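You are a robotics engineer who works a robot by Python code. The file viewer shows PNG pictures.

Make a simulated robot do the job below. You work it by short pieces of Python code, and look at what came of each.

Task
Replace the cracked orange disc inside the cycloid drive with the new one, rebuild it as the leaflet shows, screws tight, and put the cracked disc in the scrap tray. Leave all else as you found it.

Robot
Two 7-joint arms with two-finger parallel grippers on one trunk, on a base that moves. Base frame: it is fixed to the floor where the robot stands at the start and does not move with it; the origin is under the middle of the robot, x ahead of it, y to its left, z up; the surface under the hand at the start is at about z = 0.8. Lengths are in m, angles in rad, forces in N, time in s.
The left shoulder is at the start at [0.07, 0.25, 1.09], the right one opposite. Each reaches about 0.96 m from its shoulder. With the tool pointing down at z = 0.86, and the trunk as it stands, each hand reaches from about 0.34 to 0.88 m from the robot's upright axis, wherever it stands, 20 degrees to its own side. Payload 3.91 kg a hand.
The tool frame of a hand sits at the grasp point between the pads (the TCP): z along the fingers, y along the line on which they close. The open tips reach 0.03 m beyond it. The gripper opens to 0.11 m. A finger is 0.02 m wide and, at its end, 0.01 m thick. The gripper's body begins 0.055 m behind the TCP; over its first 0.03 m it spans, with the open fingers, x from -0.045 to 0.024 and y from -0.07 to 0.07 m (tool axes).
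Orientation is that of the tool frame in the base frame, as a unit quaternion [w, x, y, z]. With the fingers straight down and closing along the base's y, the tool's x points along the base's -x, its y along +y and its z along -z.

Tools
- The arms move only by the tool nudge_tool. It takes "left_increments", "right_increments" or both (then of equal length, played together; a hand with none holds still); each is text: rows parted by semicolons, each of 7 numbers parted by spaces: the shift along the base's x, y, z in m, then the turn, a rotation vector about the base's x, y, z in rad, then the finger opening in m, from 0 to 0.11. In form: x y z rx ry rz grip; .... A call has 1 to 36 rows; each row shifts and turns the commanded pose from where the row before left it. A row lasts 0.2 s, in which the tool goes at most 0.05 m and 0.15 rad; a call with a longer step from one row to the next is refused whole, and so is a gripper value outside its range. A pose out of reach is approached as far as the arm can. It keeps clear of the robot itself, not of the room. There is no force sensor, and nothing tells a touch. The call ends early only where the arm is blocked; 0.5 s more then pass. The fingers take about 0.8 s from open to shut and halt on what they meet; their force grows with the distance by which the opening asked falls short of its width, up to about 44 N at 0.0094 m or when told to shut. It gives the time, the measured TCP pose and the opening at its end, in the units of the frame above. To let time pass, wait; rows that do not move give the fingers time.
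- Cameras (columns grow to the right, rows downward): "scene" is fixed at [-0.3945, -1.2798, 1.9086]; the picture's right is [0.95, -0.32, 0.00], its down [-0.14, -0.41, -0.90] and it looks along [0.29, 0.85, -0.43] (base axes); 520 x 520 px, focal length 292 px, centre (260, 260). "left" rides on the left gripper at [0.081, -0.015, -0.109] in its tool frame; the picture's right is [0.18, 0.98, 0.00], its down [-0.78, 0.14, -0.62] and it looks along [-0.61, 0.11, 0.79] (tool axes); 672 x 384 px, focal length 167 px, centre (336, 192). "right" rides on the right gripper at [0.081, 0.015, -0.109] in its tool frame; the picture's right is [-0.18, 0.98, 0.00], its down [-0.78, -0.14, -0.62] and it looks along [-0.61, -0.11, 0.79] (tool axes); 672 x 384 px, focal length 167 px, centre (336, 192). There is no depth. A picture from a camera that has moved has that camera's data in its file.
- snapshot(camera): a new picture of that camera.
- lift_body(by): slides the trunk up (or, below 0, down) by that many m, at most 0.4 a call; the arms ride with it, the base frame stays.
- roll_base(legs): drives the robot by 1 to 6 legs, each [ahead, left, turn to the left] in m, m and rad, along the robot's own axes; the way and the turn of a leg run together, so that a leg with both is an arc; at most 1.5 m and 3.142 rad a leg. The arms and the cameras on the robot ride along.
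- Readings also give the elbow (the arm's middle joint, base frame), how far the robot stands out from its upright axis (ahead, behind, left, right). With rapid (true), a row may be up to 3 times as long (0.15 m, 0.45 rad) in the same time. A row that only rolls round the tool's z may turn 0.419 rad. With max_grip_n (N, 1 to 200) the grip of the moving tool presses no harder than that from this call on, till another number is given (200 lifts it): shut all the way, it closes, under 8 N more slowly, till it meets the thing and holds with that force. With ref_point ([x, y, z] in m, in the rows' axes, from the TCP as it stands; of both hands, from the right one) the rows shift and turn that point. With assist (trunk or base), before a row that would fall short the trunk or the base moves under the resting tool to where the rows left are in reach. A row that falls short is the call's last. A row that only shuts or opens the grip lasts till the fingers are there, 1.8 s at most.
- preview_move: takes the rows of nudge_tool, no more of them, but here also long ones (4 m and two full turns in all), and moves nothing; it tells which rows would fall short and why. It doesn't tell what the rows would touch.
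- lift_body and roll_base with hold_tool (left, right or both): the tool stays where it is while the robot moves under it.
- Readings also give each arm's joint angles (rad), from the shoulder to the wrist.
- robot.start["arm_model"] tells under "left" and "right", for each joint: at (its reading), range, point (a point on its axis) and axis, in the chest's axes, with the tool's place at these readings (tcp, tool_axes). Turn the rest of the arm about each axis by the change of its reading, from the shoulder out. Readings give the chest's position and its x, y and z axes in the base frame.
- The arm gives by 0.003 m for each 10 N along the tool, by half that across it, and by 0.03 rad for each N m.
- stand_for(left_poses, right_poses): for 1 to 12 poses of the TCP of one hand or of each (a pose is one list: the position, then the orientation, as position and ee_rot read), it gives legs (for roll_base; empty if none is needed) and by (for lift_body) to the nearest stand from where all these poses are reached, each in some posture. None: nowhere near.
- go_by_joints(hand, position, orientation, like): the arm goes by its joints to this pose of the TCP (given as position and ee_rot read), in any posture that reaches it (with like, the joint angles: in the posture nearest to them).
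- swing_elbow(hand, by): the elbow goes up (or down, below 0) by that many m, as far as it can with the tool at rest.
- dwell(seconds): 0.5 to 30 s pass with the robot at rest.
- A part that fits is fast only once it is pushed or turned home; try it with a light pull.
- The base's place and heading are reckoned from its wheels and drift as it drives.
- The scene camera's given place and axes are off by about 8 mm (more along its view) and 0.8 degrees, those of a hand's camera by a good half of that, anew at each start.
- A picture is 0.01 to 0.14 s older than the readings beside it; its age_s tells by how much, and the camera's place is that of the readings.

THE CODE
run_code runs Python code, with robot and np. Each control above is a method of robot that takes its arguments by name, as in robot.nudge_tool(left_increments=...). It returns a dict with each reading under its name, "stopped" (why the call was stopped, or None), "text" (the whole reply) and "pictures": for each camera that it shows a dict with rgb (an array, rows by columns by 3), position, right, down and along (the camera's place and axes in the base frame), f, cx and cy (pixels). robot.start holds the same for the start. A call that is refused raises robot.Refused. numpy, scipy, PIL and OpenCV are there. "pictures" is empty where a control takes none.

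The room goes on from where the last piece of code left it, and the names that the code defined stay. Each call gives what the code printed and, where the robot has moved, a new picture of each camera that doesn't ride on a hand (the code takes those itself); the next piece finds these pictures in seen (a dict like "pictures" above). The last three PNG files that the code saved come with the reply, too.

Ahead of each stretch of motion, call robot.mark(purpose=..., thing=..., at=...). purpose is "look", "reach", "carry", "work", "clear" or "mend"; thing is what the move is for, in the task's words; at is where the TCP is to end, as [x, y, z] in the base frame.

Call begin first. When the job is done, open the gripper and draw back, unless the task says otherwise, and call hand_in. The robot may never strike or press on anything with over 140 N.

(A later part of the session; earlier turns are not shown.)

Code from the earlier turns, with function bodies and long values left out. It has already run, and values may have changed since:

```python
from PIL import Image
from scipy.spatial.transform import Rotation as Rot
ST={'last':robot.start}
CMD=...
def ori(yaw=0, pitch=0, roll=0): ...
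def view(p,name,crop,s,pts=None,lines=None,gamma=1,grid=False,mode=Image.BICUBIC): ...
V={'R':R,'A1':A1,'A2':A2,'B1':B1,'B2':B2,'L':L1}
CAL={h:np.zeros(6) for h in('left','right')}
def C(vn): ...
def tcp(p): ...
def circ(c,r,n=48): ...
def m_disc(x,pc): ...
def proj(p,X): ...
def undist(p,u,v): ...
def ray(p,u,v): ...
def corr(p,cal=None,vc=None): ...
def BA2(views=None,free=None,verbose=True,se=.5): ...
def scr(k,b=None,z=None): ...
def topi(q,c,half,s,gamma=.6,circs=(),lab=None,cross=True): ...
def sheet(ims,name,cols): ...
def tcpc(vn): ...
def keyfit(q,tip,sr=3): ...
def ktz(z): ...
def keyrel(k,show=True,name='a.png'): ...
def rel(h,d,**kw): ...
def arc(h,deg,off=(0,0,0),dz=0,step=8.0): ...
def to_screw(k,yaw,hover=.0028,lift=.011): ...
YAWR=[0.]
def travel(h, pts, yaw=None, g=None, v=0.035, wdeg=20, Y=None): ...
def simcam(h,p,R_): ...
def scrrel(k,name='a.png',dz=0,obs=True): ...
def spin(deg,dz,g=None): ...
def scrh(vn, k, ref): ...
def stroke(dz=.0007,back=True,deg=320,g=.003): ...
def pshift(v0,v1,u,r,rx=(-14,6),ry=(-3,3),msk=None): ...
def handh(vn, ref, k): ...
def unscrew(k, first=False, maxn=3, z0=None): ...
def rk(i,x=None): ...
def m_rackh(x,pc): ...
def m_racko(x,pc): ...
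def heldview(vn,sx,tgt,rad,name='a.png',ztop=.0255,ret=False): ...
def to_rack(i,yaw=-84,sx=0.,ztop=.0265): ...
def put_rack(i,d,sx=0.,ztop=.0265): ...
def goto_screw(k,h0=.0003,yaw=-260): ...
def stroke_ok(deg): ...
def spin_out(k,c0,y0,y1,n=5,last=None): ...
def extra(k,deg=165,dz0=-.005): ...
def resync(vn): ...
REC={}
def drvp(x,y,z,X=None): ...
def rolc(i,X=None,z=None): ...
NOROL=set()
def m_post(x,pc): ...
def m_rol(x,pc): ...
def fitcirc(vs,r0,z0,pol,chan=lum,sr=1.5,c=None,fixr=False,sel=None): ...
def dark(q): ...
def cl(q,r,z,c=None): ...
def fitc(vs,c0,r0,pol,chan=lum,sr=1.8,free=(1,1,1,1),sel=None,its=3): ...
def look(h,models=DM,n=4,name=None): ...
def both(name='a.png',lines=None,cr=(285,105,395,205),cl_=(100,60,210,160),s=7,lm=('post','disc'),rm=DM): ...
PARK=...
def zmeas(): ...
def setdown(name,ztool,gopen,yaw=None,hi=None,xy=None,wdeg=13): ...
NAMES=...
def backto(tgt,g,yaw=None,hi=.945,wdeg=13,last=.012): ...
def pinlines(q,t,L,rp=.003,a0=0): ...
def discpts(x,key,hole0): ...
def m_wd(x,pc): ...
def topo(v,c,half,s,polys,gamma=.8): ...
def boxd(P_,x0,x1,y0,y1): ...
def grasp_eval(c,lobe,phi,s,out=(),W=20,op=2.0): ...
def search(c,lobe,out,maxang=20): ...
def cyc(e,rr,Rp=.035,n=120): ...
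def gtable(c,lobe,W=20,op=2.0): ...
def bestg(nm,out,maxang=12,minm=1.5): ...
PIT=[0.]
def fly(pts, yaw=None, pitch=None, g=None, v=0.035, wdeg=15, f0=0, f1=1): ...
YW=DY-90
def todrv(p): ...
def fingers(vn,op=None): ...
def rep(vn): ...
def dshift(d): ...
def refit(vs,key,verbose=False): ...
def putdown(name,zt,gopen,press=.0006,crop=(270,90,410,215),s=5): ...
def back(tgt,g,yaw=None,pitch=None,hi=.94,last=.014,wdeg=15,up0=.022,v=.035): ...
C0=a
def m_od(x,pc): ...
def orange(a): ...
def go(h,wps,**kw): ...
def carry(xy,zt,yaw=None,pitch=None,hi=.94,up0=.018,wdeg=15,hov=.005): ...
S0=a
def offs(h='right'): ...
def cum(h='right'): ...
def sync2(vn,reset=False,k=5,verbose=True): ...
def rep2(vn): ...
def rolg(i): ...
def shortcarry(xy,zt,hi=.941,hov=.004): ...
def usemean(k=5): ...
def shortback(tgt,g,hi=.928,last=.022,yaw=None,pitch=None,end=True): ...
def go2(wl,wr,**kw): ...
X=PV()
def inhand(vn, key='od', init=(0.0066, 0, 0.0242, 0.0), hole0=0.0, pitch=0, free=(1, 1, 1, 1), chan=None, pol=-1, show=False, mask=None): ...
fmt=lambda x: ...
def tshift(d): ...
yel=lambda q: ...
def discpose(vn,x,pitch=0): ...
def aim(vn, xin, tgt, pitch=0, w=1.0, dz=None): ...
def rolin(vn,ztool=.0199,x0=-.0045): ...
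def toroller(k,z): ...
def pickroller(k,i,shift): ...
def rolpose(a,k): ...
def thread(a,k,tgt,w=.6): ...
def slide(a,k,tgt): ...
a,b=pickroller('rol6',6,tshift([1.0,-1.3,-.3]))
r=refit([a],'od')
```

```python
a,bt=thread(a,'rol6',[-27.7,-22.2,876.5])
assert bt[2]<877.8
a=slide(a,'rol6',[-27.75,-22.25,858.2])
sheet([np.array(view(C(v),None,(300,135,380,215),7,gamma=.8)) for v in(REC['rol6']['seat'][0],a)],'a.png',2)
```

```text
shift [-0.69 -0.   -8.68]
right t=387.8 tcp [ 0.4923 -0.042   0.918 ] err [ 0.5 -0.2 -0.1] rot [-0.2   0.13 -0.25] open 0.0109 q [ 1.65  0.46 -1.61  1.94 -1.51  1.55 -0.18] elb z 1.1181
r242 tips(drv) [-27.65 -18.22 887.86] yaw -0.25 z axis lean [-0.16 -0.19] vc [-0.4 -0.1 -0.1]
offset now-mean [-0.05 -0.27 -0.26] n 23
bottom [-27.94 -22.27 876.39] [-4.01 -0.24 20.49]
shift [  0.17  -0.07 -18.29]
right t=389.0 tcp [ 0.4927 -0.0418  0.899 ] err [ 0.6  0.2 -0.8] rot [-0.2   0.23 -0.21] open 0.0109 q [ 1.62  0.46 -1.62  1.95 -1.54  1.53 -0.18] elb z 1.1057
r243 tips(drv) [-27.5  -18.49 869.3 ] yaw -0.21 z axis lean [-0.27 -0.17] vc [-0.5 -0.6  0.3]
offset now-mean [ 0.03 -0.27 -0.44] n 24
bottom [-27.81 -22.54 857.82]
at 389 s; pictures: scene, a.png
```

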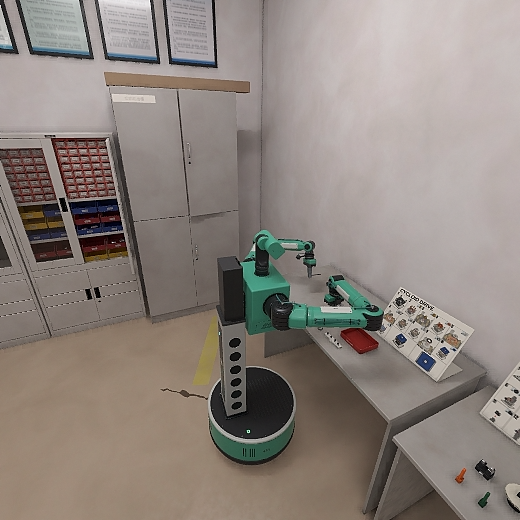

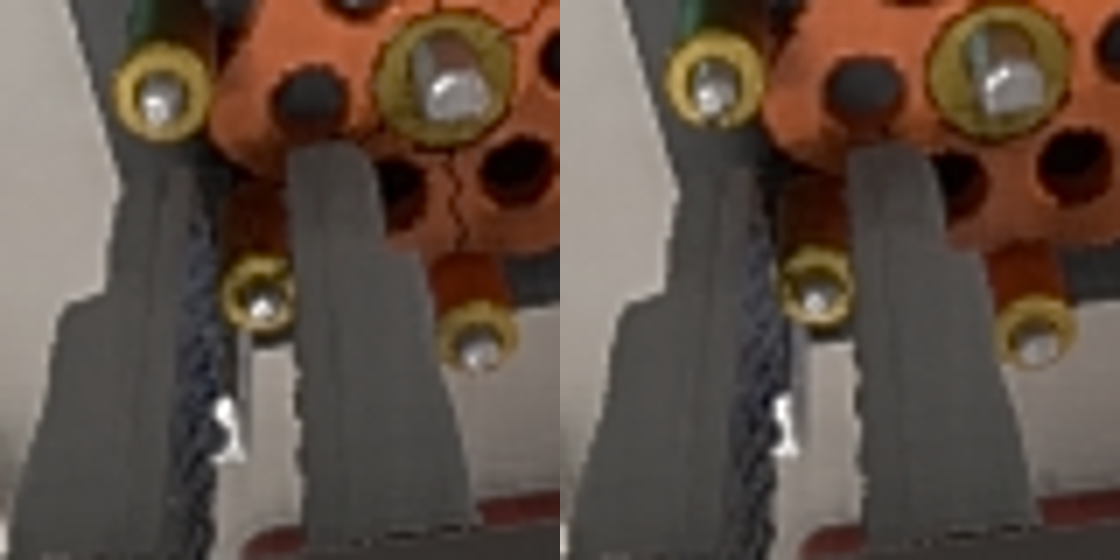

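```python
def circin(vn,r,dep,x0=.012,pol=-1,pitch=-40,sr=2.,fz=0,y0=0):
    q=corr(V[vn],CAL['right'],np.zeros(6));t,Rt=tcp(V[vn]);Rl_=Rt*Rot.from_euler('y',pitch,degrees=True);c0=t+Rl_.apply([x0,y0,dep])
    h=fitc([q],c0,r,pol,free=(1,1,0,0),sr=sr+1,its=3);h=fitc([q],h[:3],r,pol,free=(1,1,fz,1-fz),sr=1.5)
    return np.round(np.r_[Rl_.inv().apply(h[:3]-t),h[3]]*1e3,2)
for v in(REC['spacer']['seat'][0],REC['spacer']['up'][0][1],REC['spacer']['park']['v'],REC['spacer']['park']['open']): print(v,circin(v,.0128,.0254),circin(v,.0046,.0254,pol=1,sr=1))
robot.mark(purpose='clear',thing='brass roller',at=list(CMD['right']['p']+[0,0,.022]))
go('right',[dict(g=.019,n=1),rel('right',[0,0,22],n=2)],quiet=True)
NOROL.discard(6)
def topark(k,tgt,g,yaw=None,pitch=None,hov=.010,hi=.937,wdeg=12,f1=.75):
    p0=CMD['right']['p'].copy();robot.mark(purpose='reach',thing=NAMES[k],at=list(tgt))
    wp=fly([np.r_[p0[:2]*.9+tgt[:2]*.1,hi],np.r_[p0[:2]*.2+tgt[:2]*.8,hi-.002],np.r_[tgt[:2],hi-.04],tgt+[0,0,.028]],yaw=yaw,pitch=pitch,g=g,v=.033,wdeg=wdeg,f1=f1)+[dict(p=tgt+[0,0,hov],n=2)]
    go('right',wp,rapid=True)
SP_=np.array([.4300,.1640,.8305])
topark('spacer',SP_,.034,YW,-40)
a=look('right',());print(zmeas(),circin(a,.0128,zmeas()-.8053))
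view(C(a),'a.png',(240,90,440,260),5,gamma=.8)
```

```text
r186 [12.01 -0.16 25.4  12.85] [12.45 -0.3  25.4   4.76]
r188 [11.99 -0.08 25.4  12.82] [11.89 -0.12 25.4   4.69]
r191 [11.94 -0.24 25.4  12.75] [12.04 -0.16 25.4   4.76]
r192 [12.98 -0.5  25.4  12.77] [12.91 -0.31 25.4   4.73]
right t=393.0 tcp [0.4296 0.1634 0.8406] err [-0.4 -0.6  0.1] rot [-0.07  0.3   0.05] open 0.0338 q [ 1.26  0.25 -1.54  1.9  -1.84  0.92 -0.04] elb z 0.9749
0.8399059920330525 [12.09  1.26 34.6  12.64]
at 393 s; pictures: scene, a.png
```

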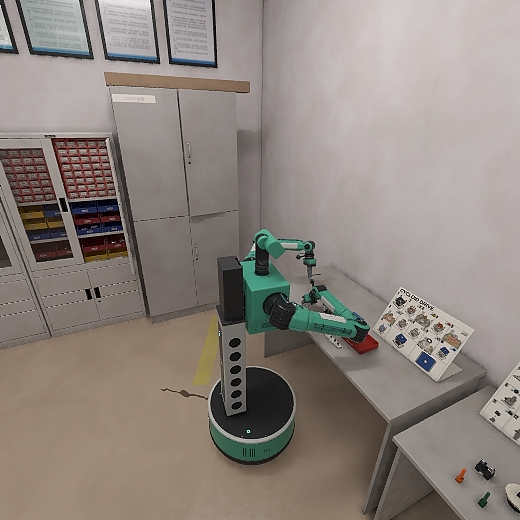

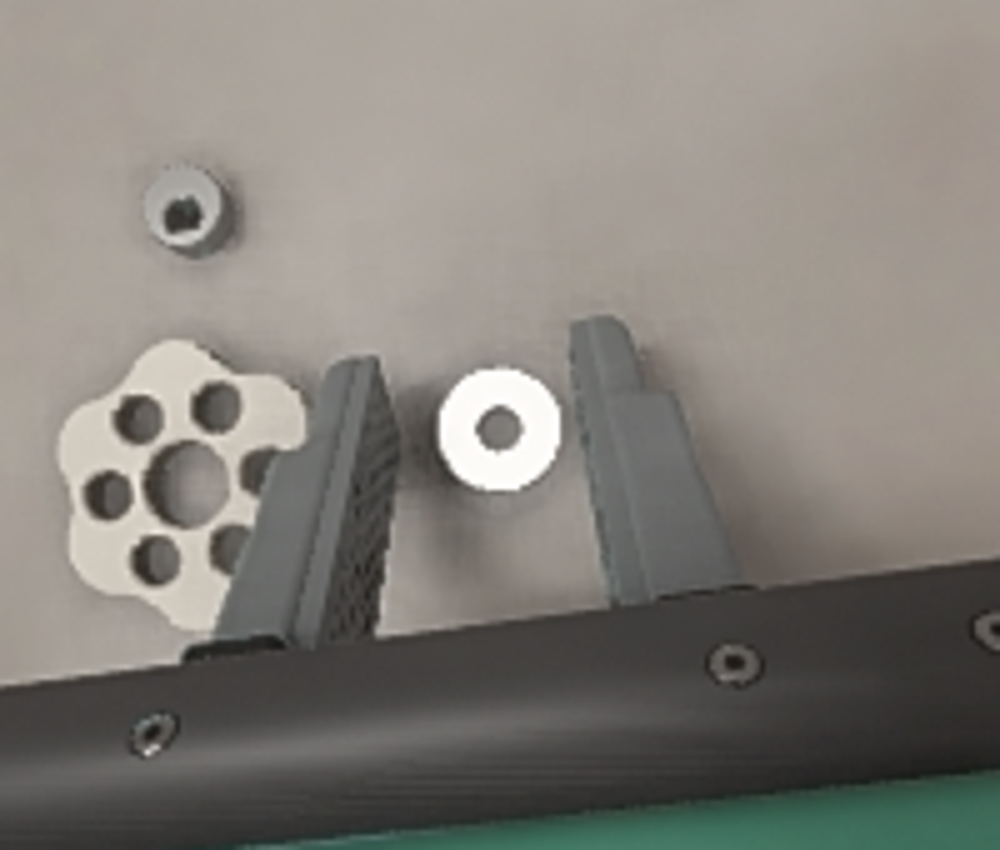

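```python
go('right',[rel('right',tshift([.1,1.2,5]),n=1),rel('right',tshift([.1,1.2,9.8]),n=2)])
a=look('right',());c_=circin(a,.0128,.0254);print(zmeas(),c_)
assert abs(c_[0]-12)<1.5 and abs(c_[1])<1.5 and zmeas()<.8318
go('right',[rel('right',tshift([(c_[0]-12)*.7,(c_[1]+.15)*.7,0]),g=.0205,n=1),dict(n=3)])
a=look('right',());c_=circin(a,.0128,.0254);print(zmeas(),c_);REC['spacer']['pick']=a
assert .023<ST['move']['right_opening']<.027
def todrive(k,T,hov,hi=.94,yaw=None,wdeg=15):
    robot.mark(purpose='carry',thing=NAMES[k],at=list(T))
    p0=CMD['right']['p'].copy();up=p0+[0,0,.02];CMD['right']['p']=up
    wp=[dict(p=up,n=1)]+fly([np.r_[p0[:2]*.95+T[:2]*.05,hi-.04],np.r_[p0[:2]*.72+T[:2]*.28,hi-.003],np.r_[p0[:2]*.1+T[:2]*.9,hi+.002],T+[0,0,hov+.012]],v=.033,yaw=yaw,wdeg=wdeg)+[dict(p=T+[0,0,hov],n=2)]
    CMD['right']['p']=p0;go('right',wp,rapid=True)
usemean(8);T=drvp(0,-c_[0]/1e3,.8966)
todrive('spacer',T,.015)
a=look('right',('post','rol','od'));b=look('left',('post',));rep(a);sync2(a,True)
c_=circin(a,.0128,.0254);print(c_,discpose(a,np.r_[c_[:3]/1e3,0],-40).round(2))
sheet([np.array(view(C(v),None,(300,140,380,215),7,gamma=1)) for v in(REC['spacer']['up'][0][1],a)],'a.png',2)
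view(C(b),'b.png',(70,55,170,155),9,gamma=.7)
```

```text
right t=393.9 tcp [0.4321 0.1648 0.8296] err [ 0.9  0.6 -1.1] rot [-0.08  0.31 -0.08] open 0.0338 q [ 1.25  0.25 -1.55  1.88 -1.85  0.91 -0.05] elb z 0.9706
0.8292563370630208 [11.2  -0.54 25.4  12.72]
right t=395.1 tcp [0.4318 0.1643 0.8297] err [ 0.8  0.6 -1. ] rot [-0.14  0.36 -0.08] open 0.0247 q [ 1.25  0.25 -1.55  1.89 -1.85  0.91 -0.05] elb z 0.9706
0.829961448736096 [12.04 -0.3  25.4  12.74]
right t=397.9 tcp [ 0.5184 -0.0328  0.9099] err [-0.2  0.6 -1.7] rot [-0.13  0.06 -0.08] open 0.0247 q [ 1.32  0.7  -1.34  1.94 -1.4   1.08 -0.52] elb z 1.0123
r247 tcp(drv) [  0.24 -12.27 911.02] corner [  0.22  -0.72 881.58] close dir yaw -0.07 roll -0.07 pitch 39.87 vc [ 0.5 -0.7  1.1 -0.2 -0.2  0.1]
offset now-mean [0. 0. 0.] n 1
[12.09 -0.13 25.4  12.81] [  0.1   -0.24 885.59  -0.07]
at 398 s; pictures: scene, a.png, b.png
```

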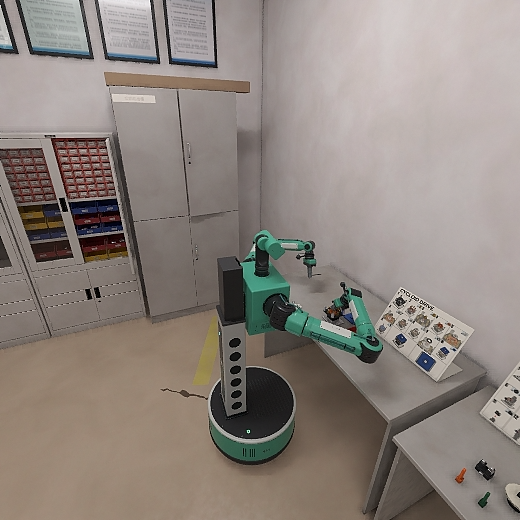

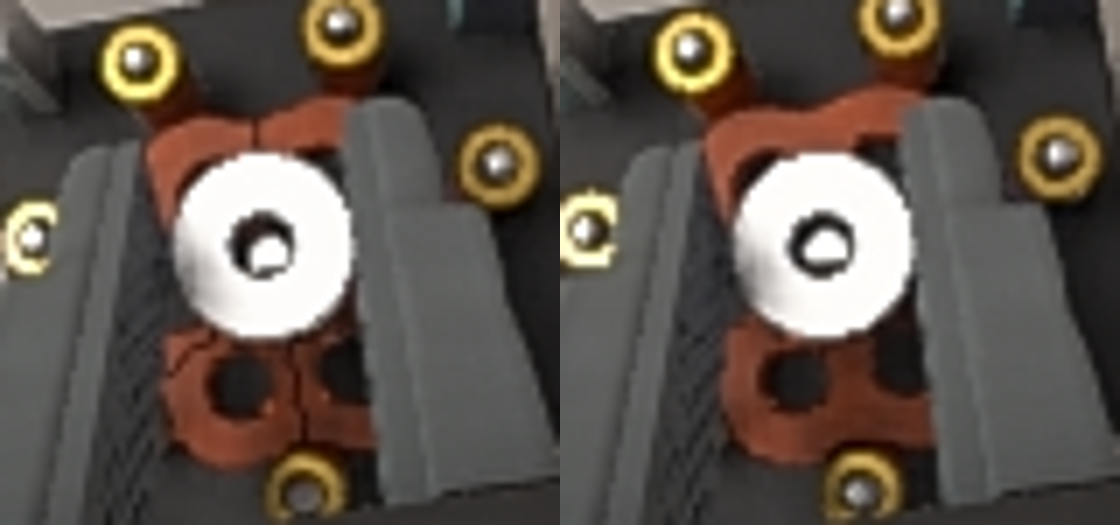

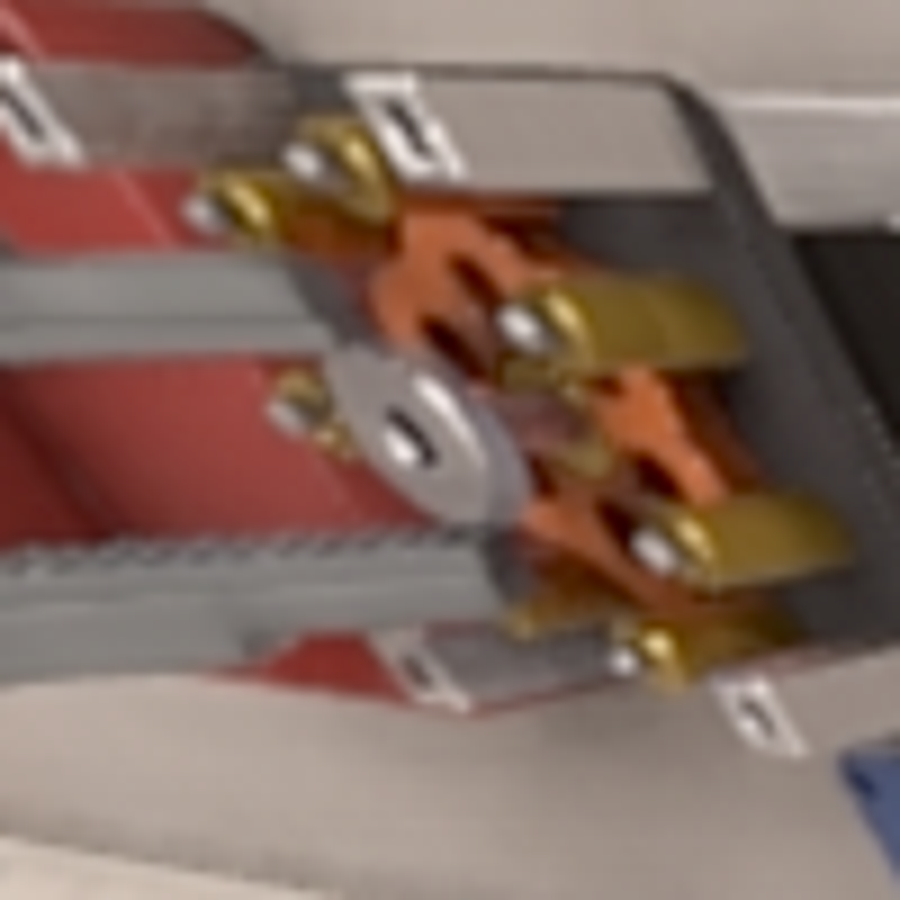

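```python
XS=np.r_[c_[:3]/1e3,0];XS[2]=.0250
def step(a,xin,tgt,pitch=-40,w=.6,first=-.5,n=2,models=('post','rol','od'),rot=False):
    s,r_=aim(a,xin,tgt,pitch,w=w)
    if rot: YAWR[0]+=r_
    R_=ori(YAWR[0],PIT[0])
    go('right',[rel('right',[s[0],s[1],first],R=R_,n=1),rel('right',s,n=n)])
    a=look('right',models);sync2(a);d=discpose(a,xin,pitch);print('shift',s.round(2),round(r_,2),'->',d.round(2));return a,d
a,d=step(a,XS,[0,-.05,879.5,0])
c_=circin(a,.0128,.0254);print(c_)
assert d[2]<880.7
a,d=step(a,XS,[0,-.05,870.8,0],first=-3)
c_=circin(a,.0128,.0254);print(c_)
sheet([np.array(view(C(v),None,(300,140,380,215),7,gamma=1)) for v in(REC['spacer']['seat'][0],a)],'a.png',2)
```

```text
right t=398.9 tcp [ 0.5179 -0.0326  0.9055] err [-0.9  0.8  1. ] rot [-0.11  0.07 -0.19] open 0.0247 q [ 1.31  0.7  -1.35  1.94 -1.41  1.07 -0.52] elb z 1.0121
offset now-mean [-0.24  0.17  0.33] n 2
shift [-0.12  0.18 -6.49] 0.07 -> [ -0.42   0.34 880.16  -0.18]
[12.08 -0.14 25.4  12.83]
right t=399.7 tcp [ 0.517  -0.0329  0.8946] err [-1.9  0.6 -1. ] rot [-0.1   0.03 -0.16] open 0.0247 q [ 1.3   0.7  -1.35  1.94 -1.42  1.06 -0.53] elb z 1.0052
offset now-mean [-0.49  0.26  0.05] n 3
shift [ 0.36 -0.28 -9.23] 0.18 -> [ -0.55   0.29 870.68  -0.15]
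[12.1  -0.21 25.4  12.81]
at 400 s; pictures: scene, a.png
```

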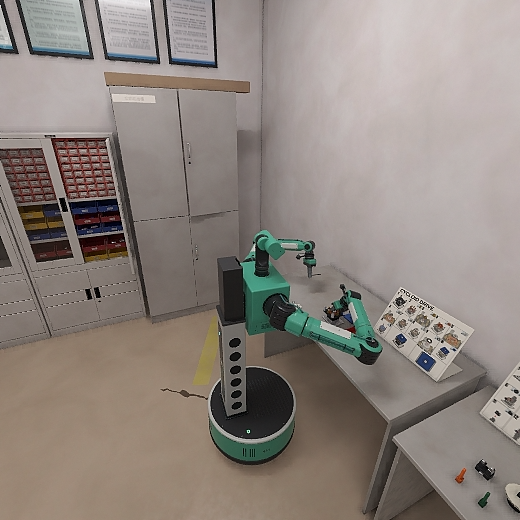

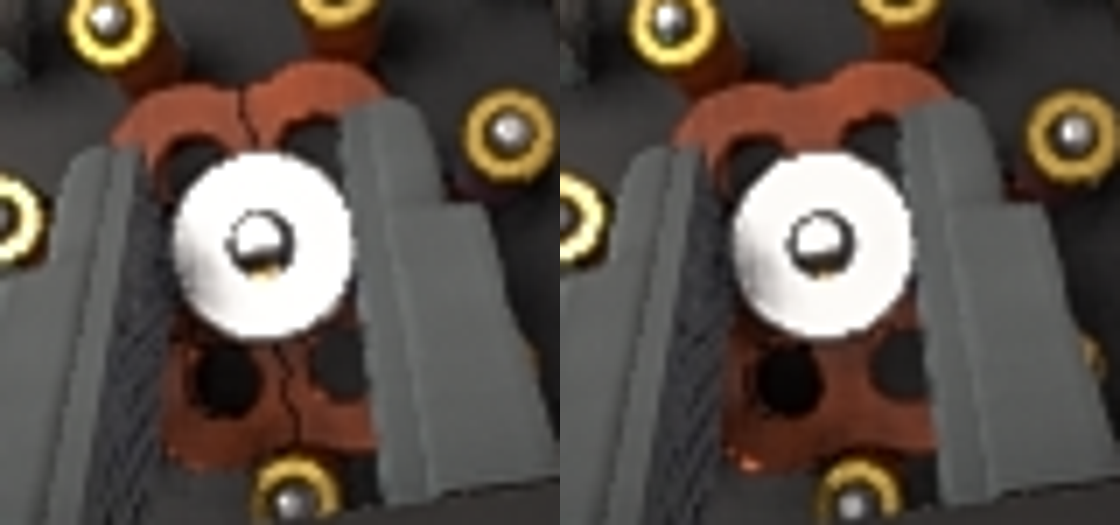

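```python
robot.mark(purpose='clear',thing='spacer washer',at=list(CMD['right']['p']+[0,0,.022]))
go('right',[rel('right',dshift([.3,-.15,.4]),n=1),dict(g=.030,n=1),rel('right',dshift([.3,-.15,22]),n=2)],quiet=True)
a=look('right',('post','rol','od'));b=look('left',('post',));sync2(a);S1=a
sp=fitc([a,b],drvp(0,0,.8712),.0128,-1);print('spacer',np.round(todrv(sp[:3])*1e3,2),sp[3])
r=refit([a],'od');print('od',todrv([*r[:2],r[3]])*1e3,np.degrees(r[2]-X['drv'][2]))
sheet([topi(C(v),drvp(0,0,.878),.016,17000,gamma=2) for v in(S0,a)],'a.png',2)
for v in(REC['cam']['seat'][0],REC['cam']['up'][0][1],REC['cam']['park']['v'],REC['cam']['park']['open']): print(v,circin(v,.0088,.0237,x0=.011))
CP_=np.array([.3657,.2163,.8322])
topark('cam',CP_,.027)
a=look('right',());print(zmeas(),circin(a,.0088,zmeas()-.8083,x0=.011))
view(C(a),'b.png',(240,90,440,260),5,gamma=.8)
```

```text
offset now-mean [0.14 0.01 0.68] n 4
spacer [ -0.41   0.14 870.71] 0.012870540572329356
od [ -0.3043  -2.0856 862.9128] -0.011687596583651703
r176 [10.97 -0.27 23.7   8.74]
r178 [10.93  0.03 23.7   8.78]
r181 [10.85 -0.07 23.7   8.77]
r182 [10.93 -0.13 23.7   8.8 ]
right t=403.7 tcp [0.3654 0.2177 0.8416] err [-0.3  1.4 -0.6] rot [-0.2   0.19 -0.02] open 0.0267 q [ 1.29  0.09 -1.6   1.94 -1.99  0.93  0.21] elb z 0.9762
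0.841933789481806 [10.09 -0.52 33.64  8.76]
at 404 s; pictures: scene, a.png, b.png
```

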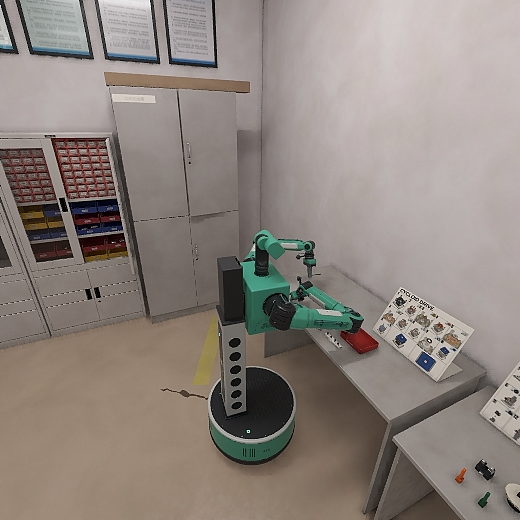

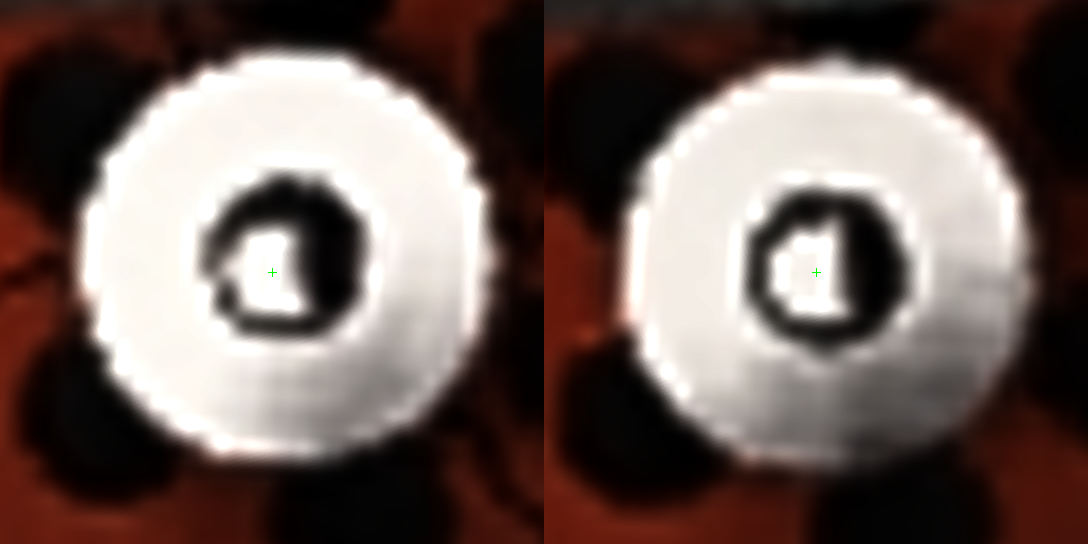

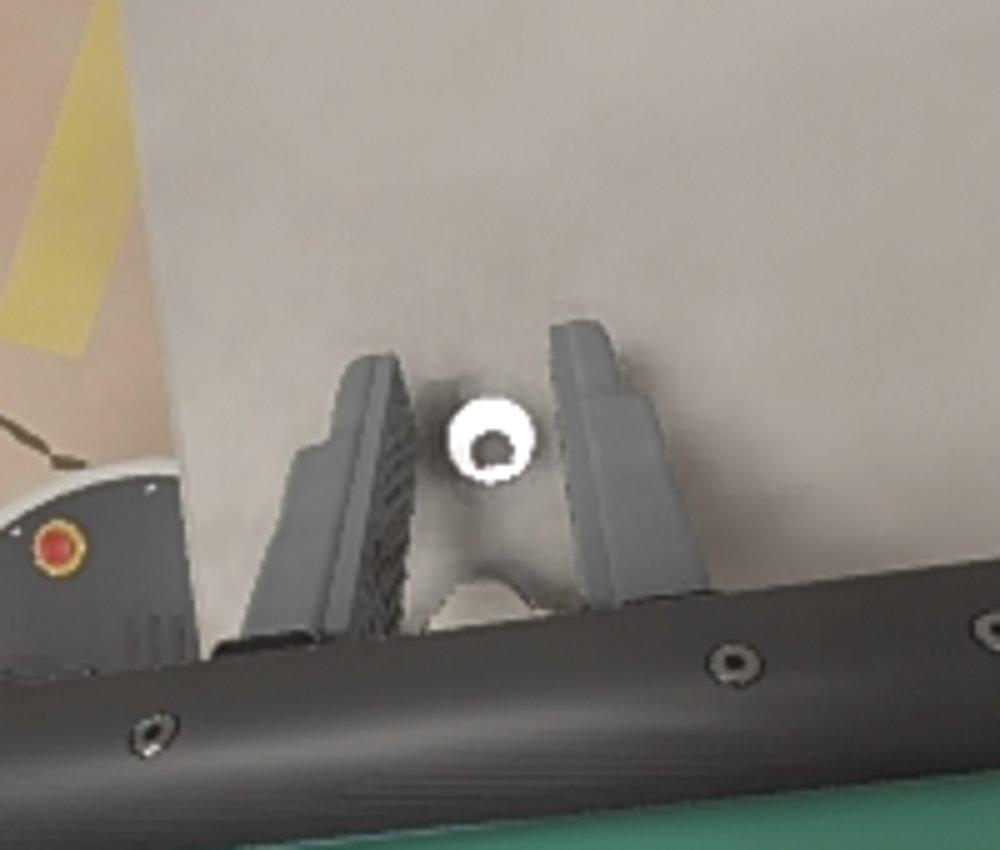

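```python
go('right',[rel('right',tshift([-.8,-.4,5]),n=1),rel('right',tshift([-.8,-.4,10]),n=2)])
a=look('right',());c_=circin(a,.0088,.0237,x0=.011);print(zmeas(),c_)
assert abs(c_[0]-11)<1.5 and abs(c_[1])<1.5 and zmeas()<.8335
go('right',[rel('right',tshift([(c_[0]-11.1)*.7,(c_[1]+.1)*.7,0]),g=.0125,n=1),dict(n=3)])
a=look('right',());c_=circin(a,.0088,.0237,x0=.011);print(zmeas(),c_);REC['cam']['pick']=a
assert .015<ST['move']['right_opening']<.019
usemean(4)
XC0=np.r_[circin(REC['cam']['seat'][0],.0088,.0237,x0=.011)[:3]/1e3,0];CT=discpose(REC['cam']['seat'][0],XC0,-40);print('cam seat',CT.round(2))
T=drvp(0,(2.65-c_[0])/1e3,.9030)
todrive('cam',T,.0105)
a=look('right',('post','rol','od'));b=look('left',('post',));rep(a);sync2(a)
c_=circin(a,.0088,.0237,x0=.011);XC=np.r_[c_[:3]/1e3,0];print(c_,discpose(a,XC,-40).round(2))
for v in(REC['cam']['park']['v'],REC['cam']['pick']): print('hole',circin(v,.0043,.0237,x0=.0087,pol=1,sr=1))
sheet([np.array(view(C(v),None,(315,155,360,200),12,gamma=1)) for v in(REC['cam']['park']['v'],REC['cam']['pick'],REC['cam']['up'][0][1],a)],'a.png',2)
```

```text
right t=404.6 tcp [0.3657 0.2164 0.8313] err [ 0.3  0.9 -0.9] rot [-0.17  0.04 -0.09] open 0.0267 q [ 1.27  0.1  -1.61  1.93 -2.01  0.92  0.21] elb z 0.9701
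0.8313630954306316 [11.17 -0.6  23.7   8.85]
right t=405.8 tcp [0.3655 0.2166 0.8314] err [ 0.4  1.1 -0.8] rot [-0.22  0.09 -0.1 ] open 0.0167 q [ 1.27  0.1  -1.61  1.93 -2.01  0.92  0.21] elb z 0.9701
0.8314681710727219 [11.31 -0.32 23.7   8.78]
cam seat [ -0.44   2.67 879.28   0.01]
right t=408.9 tcp [ 0.5188 -0.0302  0.9123] err [ 0.5 -0.1 -1.2] rot [-0.27  0.23 -0.04] open 0.0167 q [ 1.31  0.69 -1.34  1.94 -1.41  1.08 -0.52] elb z 1.0145
r256 tcp(drv) [  0.48  -9.56 912.32] corner [  0.36   1.93 882.86] close dir yaw -0.04 roll -0.25 pitch 39.74 vc [ 0.1 -0.7  0.1 -0.2 -0.   0.1]
offset now-mean [ 0.45 -0.68 -0.94] n 5
[11.51 -0.07 23.7   8.77] [  0.31   1.85 888.57  -0.04]
hole [ 8.6  -0.11 23.7   4.27]
hole [ 8.97 -0.26 23.7   4.43]
at 409 s; pictures: scene, a.png
```

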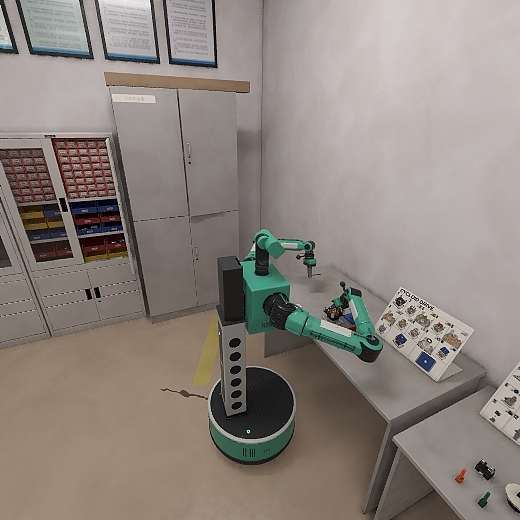

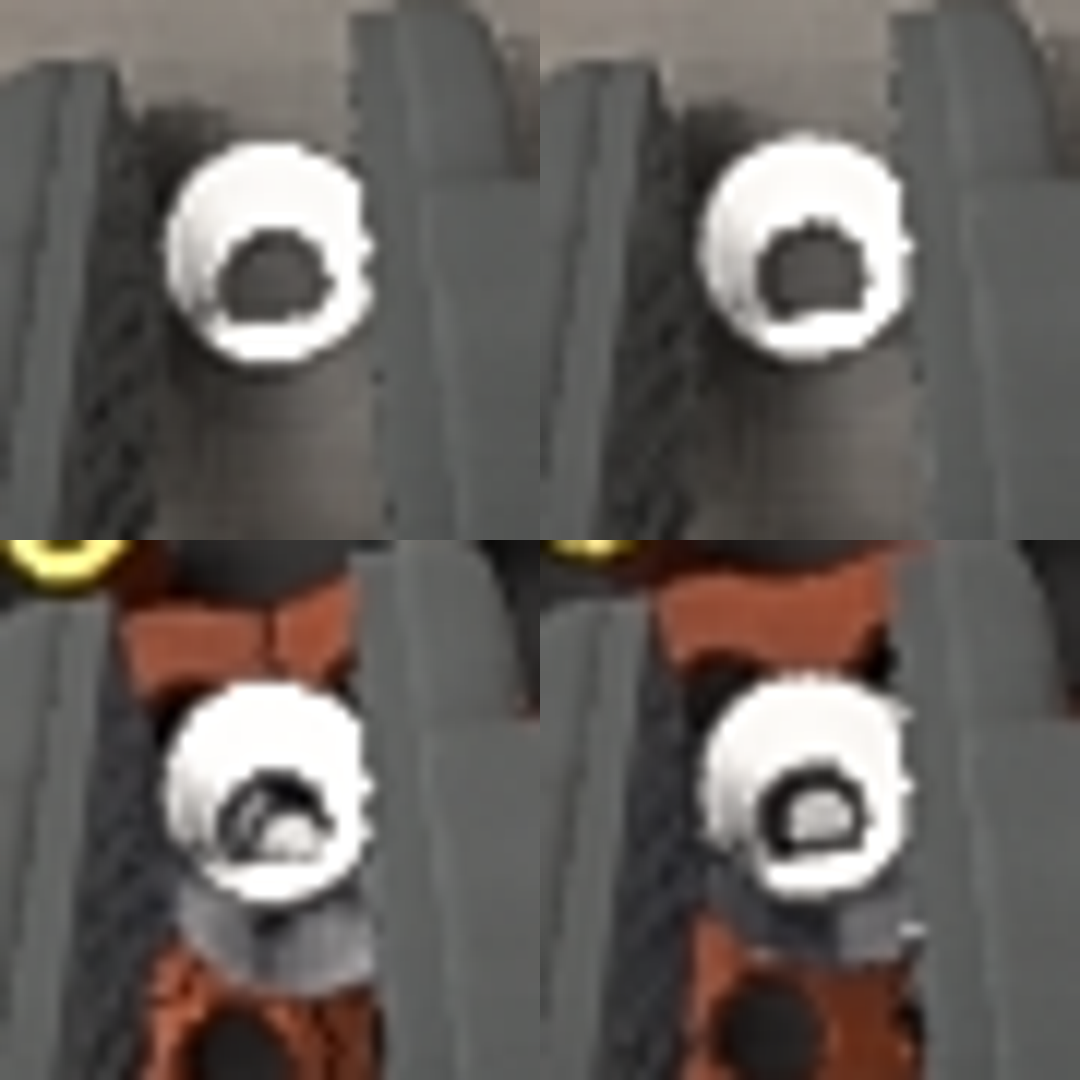

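```python
XC[2]=.0231
a,d=step(a,XC,[-.15,2.7,883.3,0],w=.5,first=-.3)
c_=circin(a,.0088,.0237,x0=.011);print(c_)
sheet([np.array(view(C(v),None,(315,155,360,200),12,gamma=1)) for v in(REC['cam']['seat'][0],a)],'a.png',2)
```

```text
right t=409.8 tcp [ 0.5179 -0.0289  0.9086] err [-0.2  0.8  1.7] rot [-0.2   0.3  -0.03] open 0.0167 q [ 1.31  0.69 -1.34  1.94 -1.41  1.08 -0.52] elb z 1.0124
offset now-mean [0.84 0.35 0.86] n 6
shift [-0.32  0.46 -6.34] 0.04 -> [  0.64   3.45 884.95  -0.03]
[11.51 -0.14 23.7   8.78]
at 410 s; pictures: scene, a.png
```

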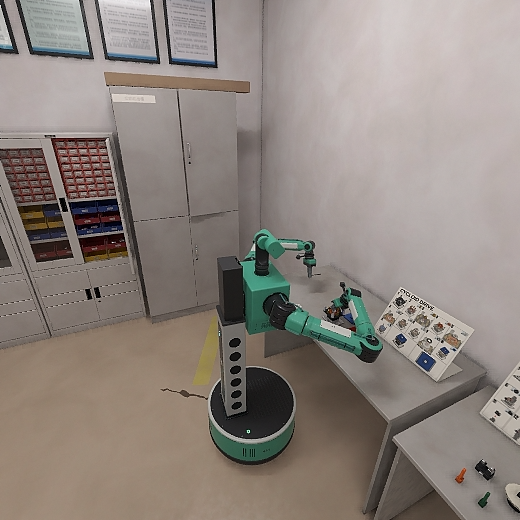

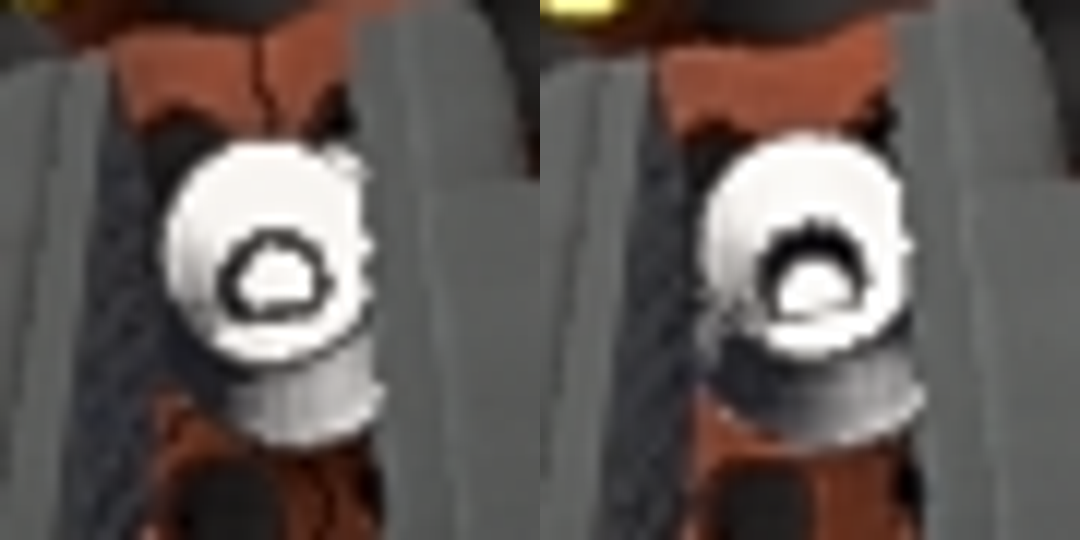

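```python
a,d=step(a,XC,[-.15,2.7,882.0,0],w=.8,first=0)
c_=circin(a,.0088,.0237,x0=.011);print(c_)
sheet([np.array(view(C(v),None,(315,155,360,200),12,gamma=1)) for v in(REC['cam']['seat'][0],a)],'a.png',2)
```

```text
right t=410.6 tcp [ 0.5183 -0.0293  0.9041] err [ 0.6  1.1 -0.3] rot [-0.19  0.13 -0.08] open 0.0167 q [ 1.3   0.69 -1.35  1.94 -1.42  1.07 -0.52] elb z 1.0121
offset now-mean [ 0.56  0.61 -0.03] n 7
shift [-0.54 -0.76 -2.78] 0.03 -> [  0.07   3.16 881.27  -0.08]
[11.54 -0.18 23.7   8.77]
at 411 s; pictures: scene, a.png
```

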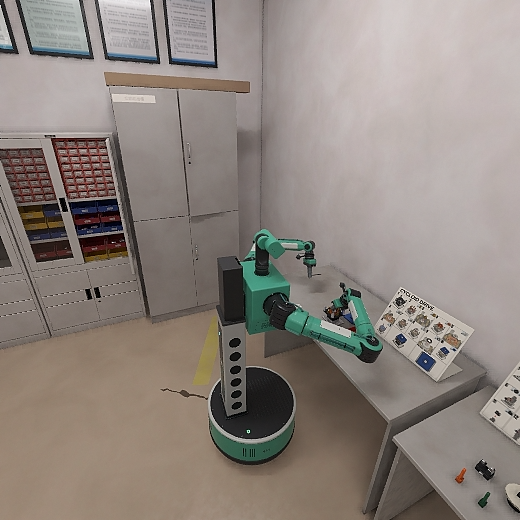

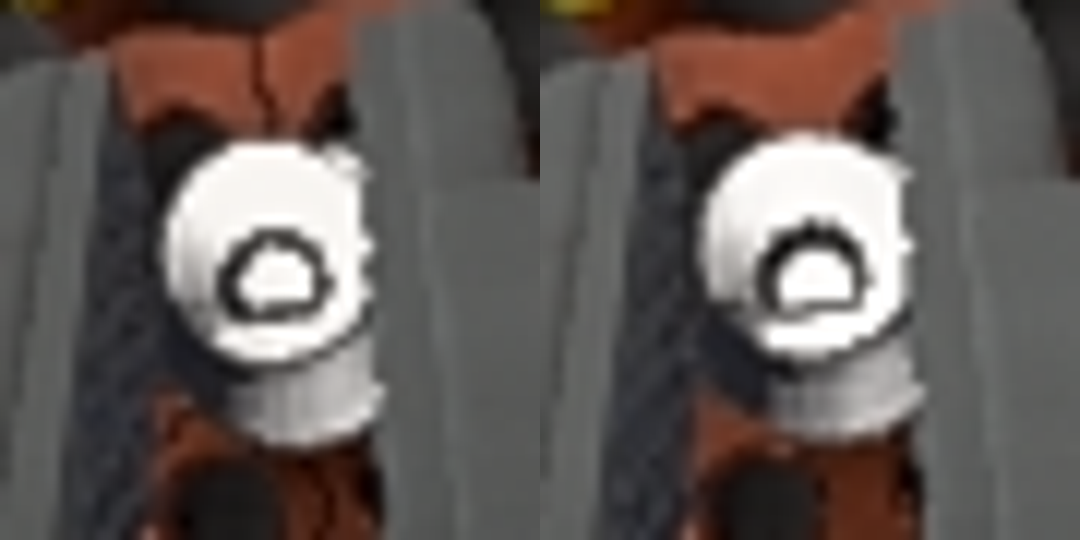

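```python
a,d=step(a,XC,[-.1,2.55,878.5,0],w=.8,first=-1,n=1)
assert d[2]<879.9
robot.mark(purpose='clear',thing='upper cam',at=list(CMD['right']['p']+[0,0,.016]))
go('right',[dict(g=.024,n=1),rel('right',[0,0,16],n=2)],quiet=True)
a=look('right',('post','rol','od'));b=look('left',('post',));sync2(a);C5=a
cam=fitc([a],drvp(0,.0026,.8793),.0088,-1,free=(1,1,0,1),sr=1.5);print('cam',np.round(todrv(cam[:3])*1e3,2),cam[3])
sheet([topi(C(v),drvp(0,0,.8793),.016,17000,gamma=1.5) for v in(C0,a)],'a.png',2)
view(C(b),'b.png',(90,70,160,140),13,gamma=.7,lines=[proj(C(b),cam[:3]+circ([0,0,0],.009,40))])
for v in(REC['white']['seat'][0],REC['white']['up'][0][1],REC['white']['park']['v'],REC['white']['park']['open']):
    print(v,fmt(inhand(v,'wd',(.0222,0,.0238,np.radians(30.5)),np.pi/6,-40)))
```

```text
right t=411.3 tcp [ 0.5174 -0.0309  0.903 ] err [-0.6 -0.2  1.4] rot [-0.17  0.05 -0.11] open 0.0167 q [ 1.3   0.69 -1.35  1.94 -1.43  1.07 -0.52] elb z 1.0113
offset now-mean [0.11 0.76 0.43] n 8
shift [ 0.01 -0.5  -2.77] 0.08 -> [ -0.08   2.97 879.12  -0.11]
offset now-mean [ 0.05  0.04 -1.26] n 9
cam [ -0.27   2.84 879.3 ] 0.008813887295726103
r166 (array([22.06,  0.06, 23.81]), 30.54, np.float64(-0.12))
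r168 (array([21.94,  0.11, 23.54]), 30.32, np.float64(-0.05))
r171 (array([22.03,  0.02, 24.13]), 30.64, np.float64(-0.25))
r172 (array([21.75,  0.18, 24.06]), 30.87, np.float64(-0.25))
at 413 s; pictures: scene, a.png, b.png
```

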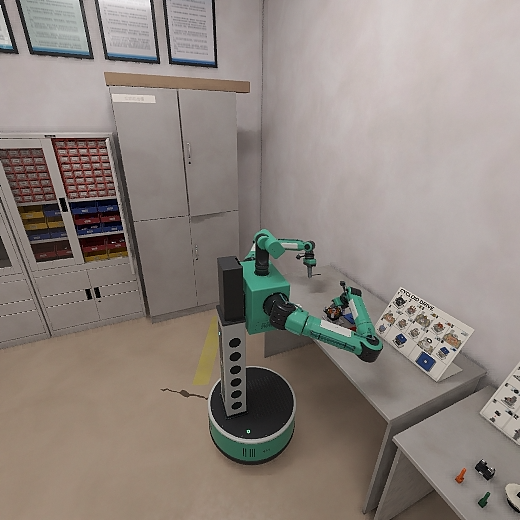

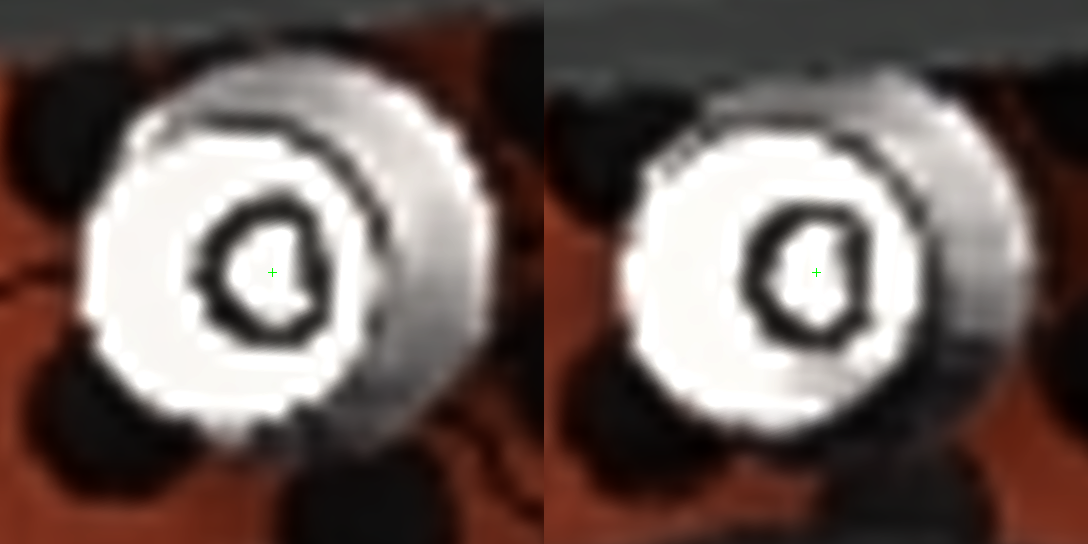

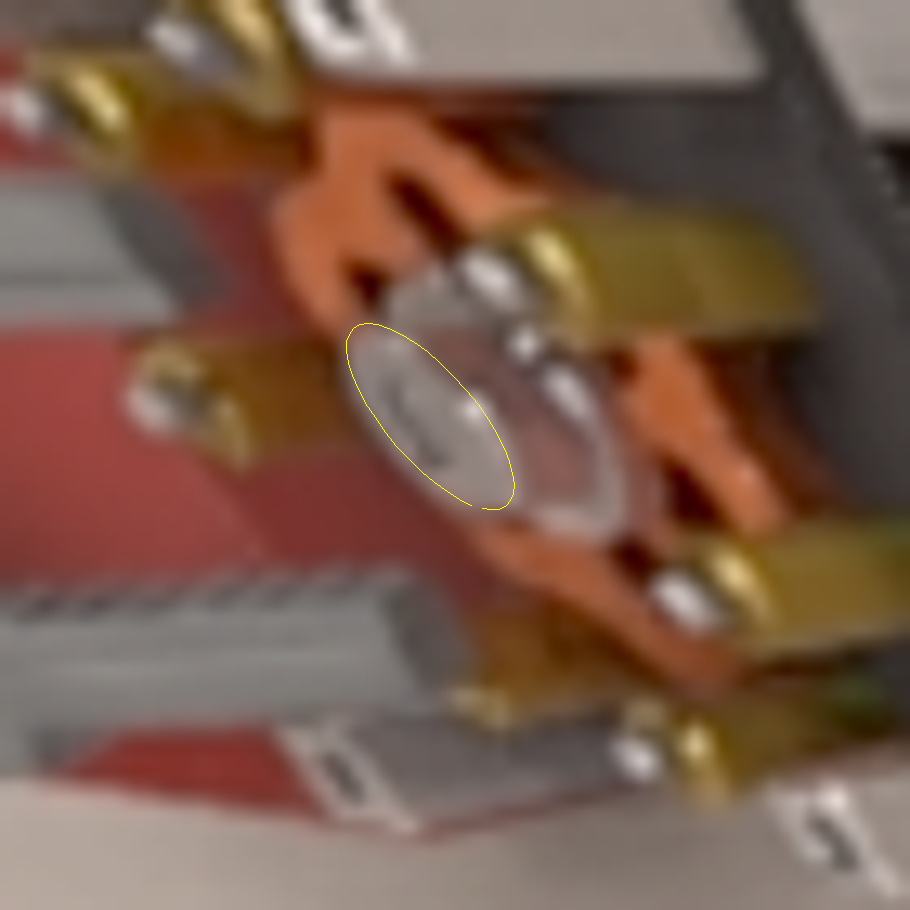

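```python
WP_=np.array([.3643,.1456,.8318])
p0=CMD['right']['p'].copy()
topark('white',WP_,.066,hov=.011)
a=look('right',());x,im=inhand(a,'wd',(.0222,0,zmeas()-.808,np.radians(30.5)),np.pi/6,-40,show=True);print(zmeas(),fmt(x));Image.fromarray(im).save('a.png')
```

```text
right t=415.3 tcp [0.366  0.1467 0.842 ] err [ 1.7  1.1 -0.8] rot [-0.17  0.18 -0.16] open 0.0662 q [ 1.27  0.28 -1.58  2.09 -1.98  0.94  0.17] elb z 0.9703
0.842482893225256 (array([21.83, -0.48, 34.06]), 30.35, np.float64(-0.3))
at 415 s; pictures: scene, a.png
```

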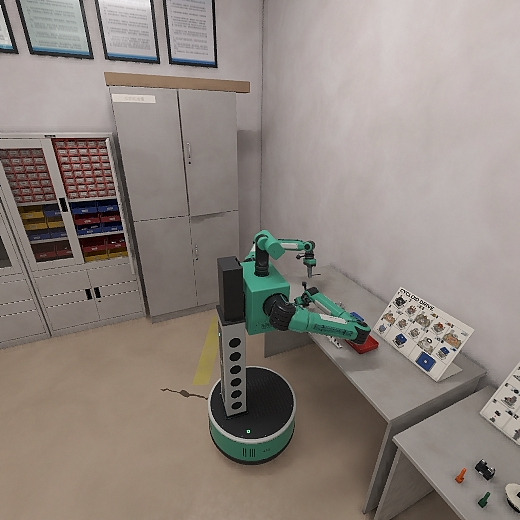

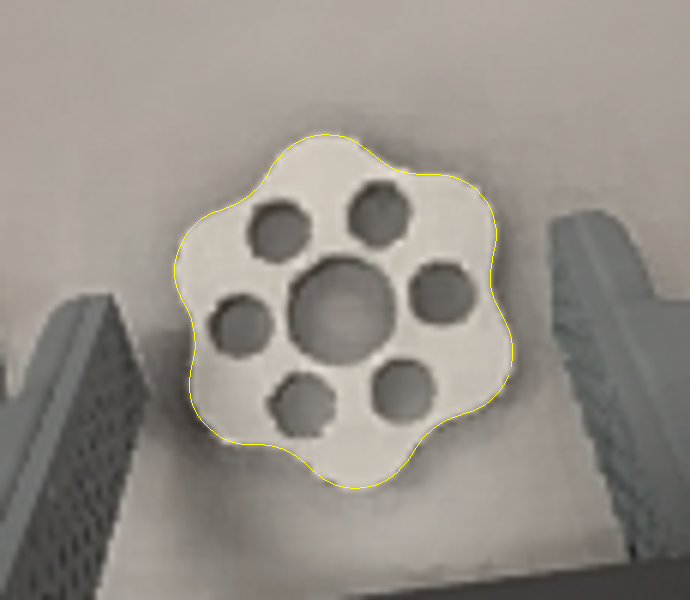

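```python
wdin=lambda v,**k:inhand(v,'wd',(.022,0,.0238,np.radians(30.5)),np.pi/6,-40,**k)
go('right',[rel('right',tshift([-.2,-.5,5]),n=1),rel('right',tshift([-.2,-.5,10.6]),n=2)])
a=look('right',());x=wdin(a);print(zmeas(),fmt(x))
assert abs(x[0]-.022)<.0015 and abs(x[1])<.0015 and zmeas()<.8335
go('right',[rel('right',tshift([(x[0]*1e3-22.2)*.7,x[1]*1e3*.7,(x[2]*1e3-23.7)*.5]),g=.0505,n=1),dict(n=3)])
a=look('right',());x=wdin(a);print(zmeas(),fmt(x));REC['white']['pick']=a
assert .053<ST['move']['right_opening']<.057
usemean(5)
T=drvp(0,.0024-x[0],.8793+x[2])
todrive('white',T,.0135,hi=.945)
a=look('right',('post','rol'));b=look('left',('post',));rep(a);sync2(a)
XW=wdin(a);print(fmt(XW),discpose(a,XW,-40).round(2));W5=a
print('seat',discpose(REC['white']['seat'][0],wdin(REC['white']['seat'][0]),-40).round(2))
view(C(a),'a.png',(270,90,410,215),8,gamma=.7)
```

```text
right t=416.1 tcp [0.3641 0.1457 0.8335] err [0.3 0.4 1.3] rot [-0.16  0.44 -0.1 ] open 0.0662 q [ 1.25  0.28 -1.59  2.09 -2.    0.94  0.17] elb z 0.9679
0.8331707919744926 (array([22.41,  0.69, 24.19]), 30.67, np.float64(-0.23))
right t=417.3 tcp [0.3635 0.1448 0.832 ] err [-0.8 -0.7  0. ] rot [ 0.17  0.16 -0.11] open 0.055 q [ 1.26  0.28 -1.6   2.09 -2.    0.92  0.18] elb z 0.9701
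0.8324493970128336 (array([22.46,  0.06, 24.09]), 30.75, np.float64(-0.3))
right t=420.4 tcp [ 0.52   -0.0402  0.9155] err [ 0.5  1.2 -1.4] rot [-0.28  0.13 -0.13] open 0.055 q [ 1.32  0.72 -1.34  1.94 -1.39  1.08 -0.54] elb z 1.0197
r266 tcp(drv) [  0.54 -19.88 915.82] corner [  0.49  -8.4  886.35] close dir yaw -0.14 roll -0.16 pitch 39.72 vc [ 0.  -0.9  0.3 -0.2 -0.  -0.1]
offset now-mean [ 0.36 -0.04 -1.05] n 10
(array([22.37,  0.09, 23.76]), 30.73, np.float64(-0.1)) [  0.62   2.37 891.95 -30.87]
seat [  0.17   2.14 879.23 -30.49]
at 420 s; pictures: scene, a.png
```

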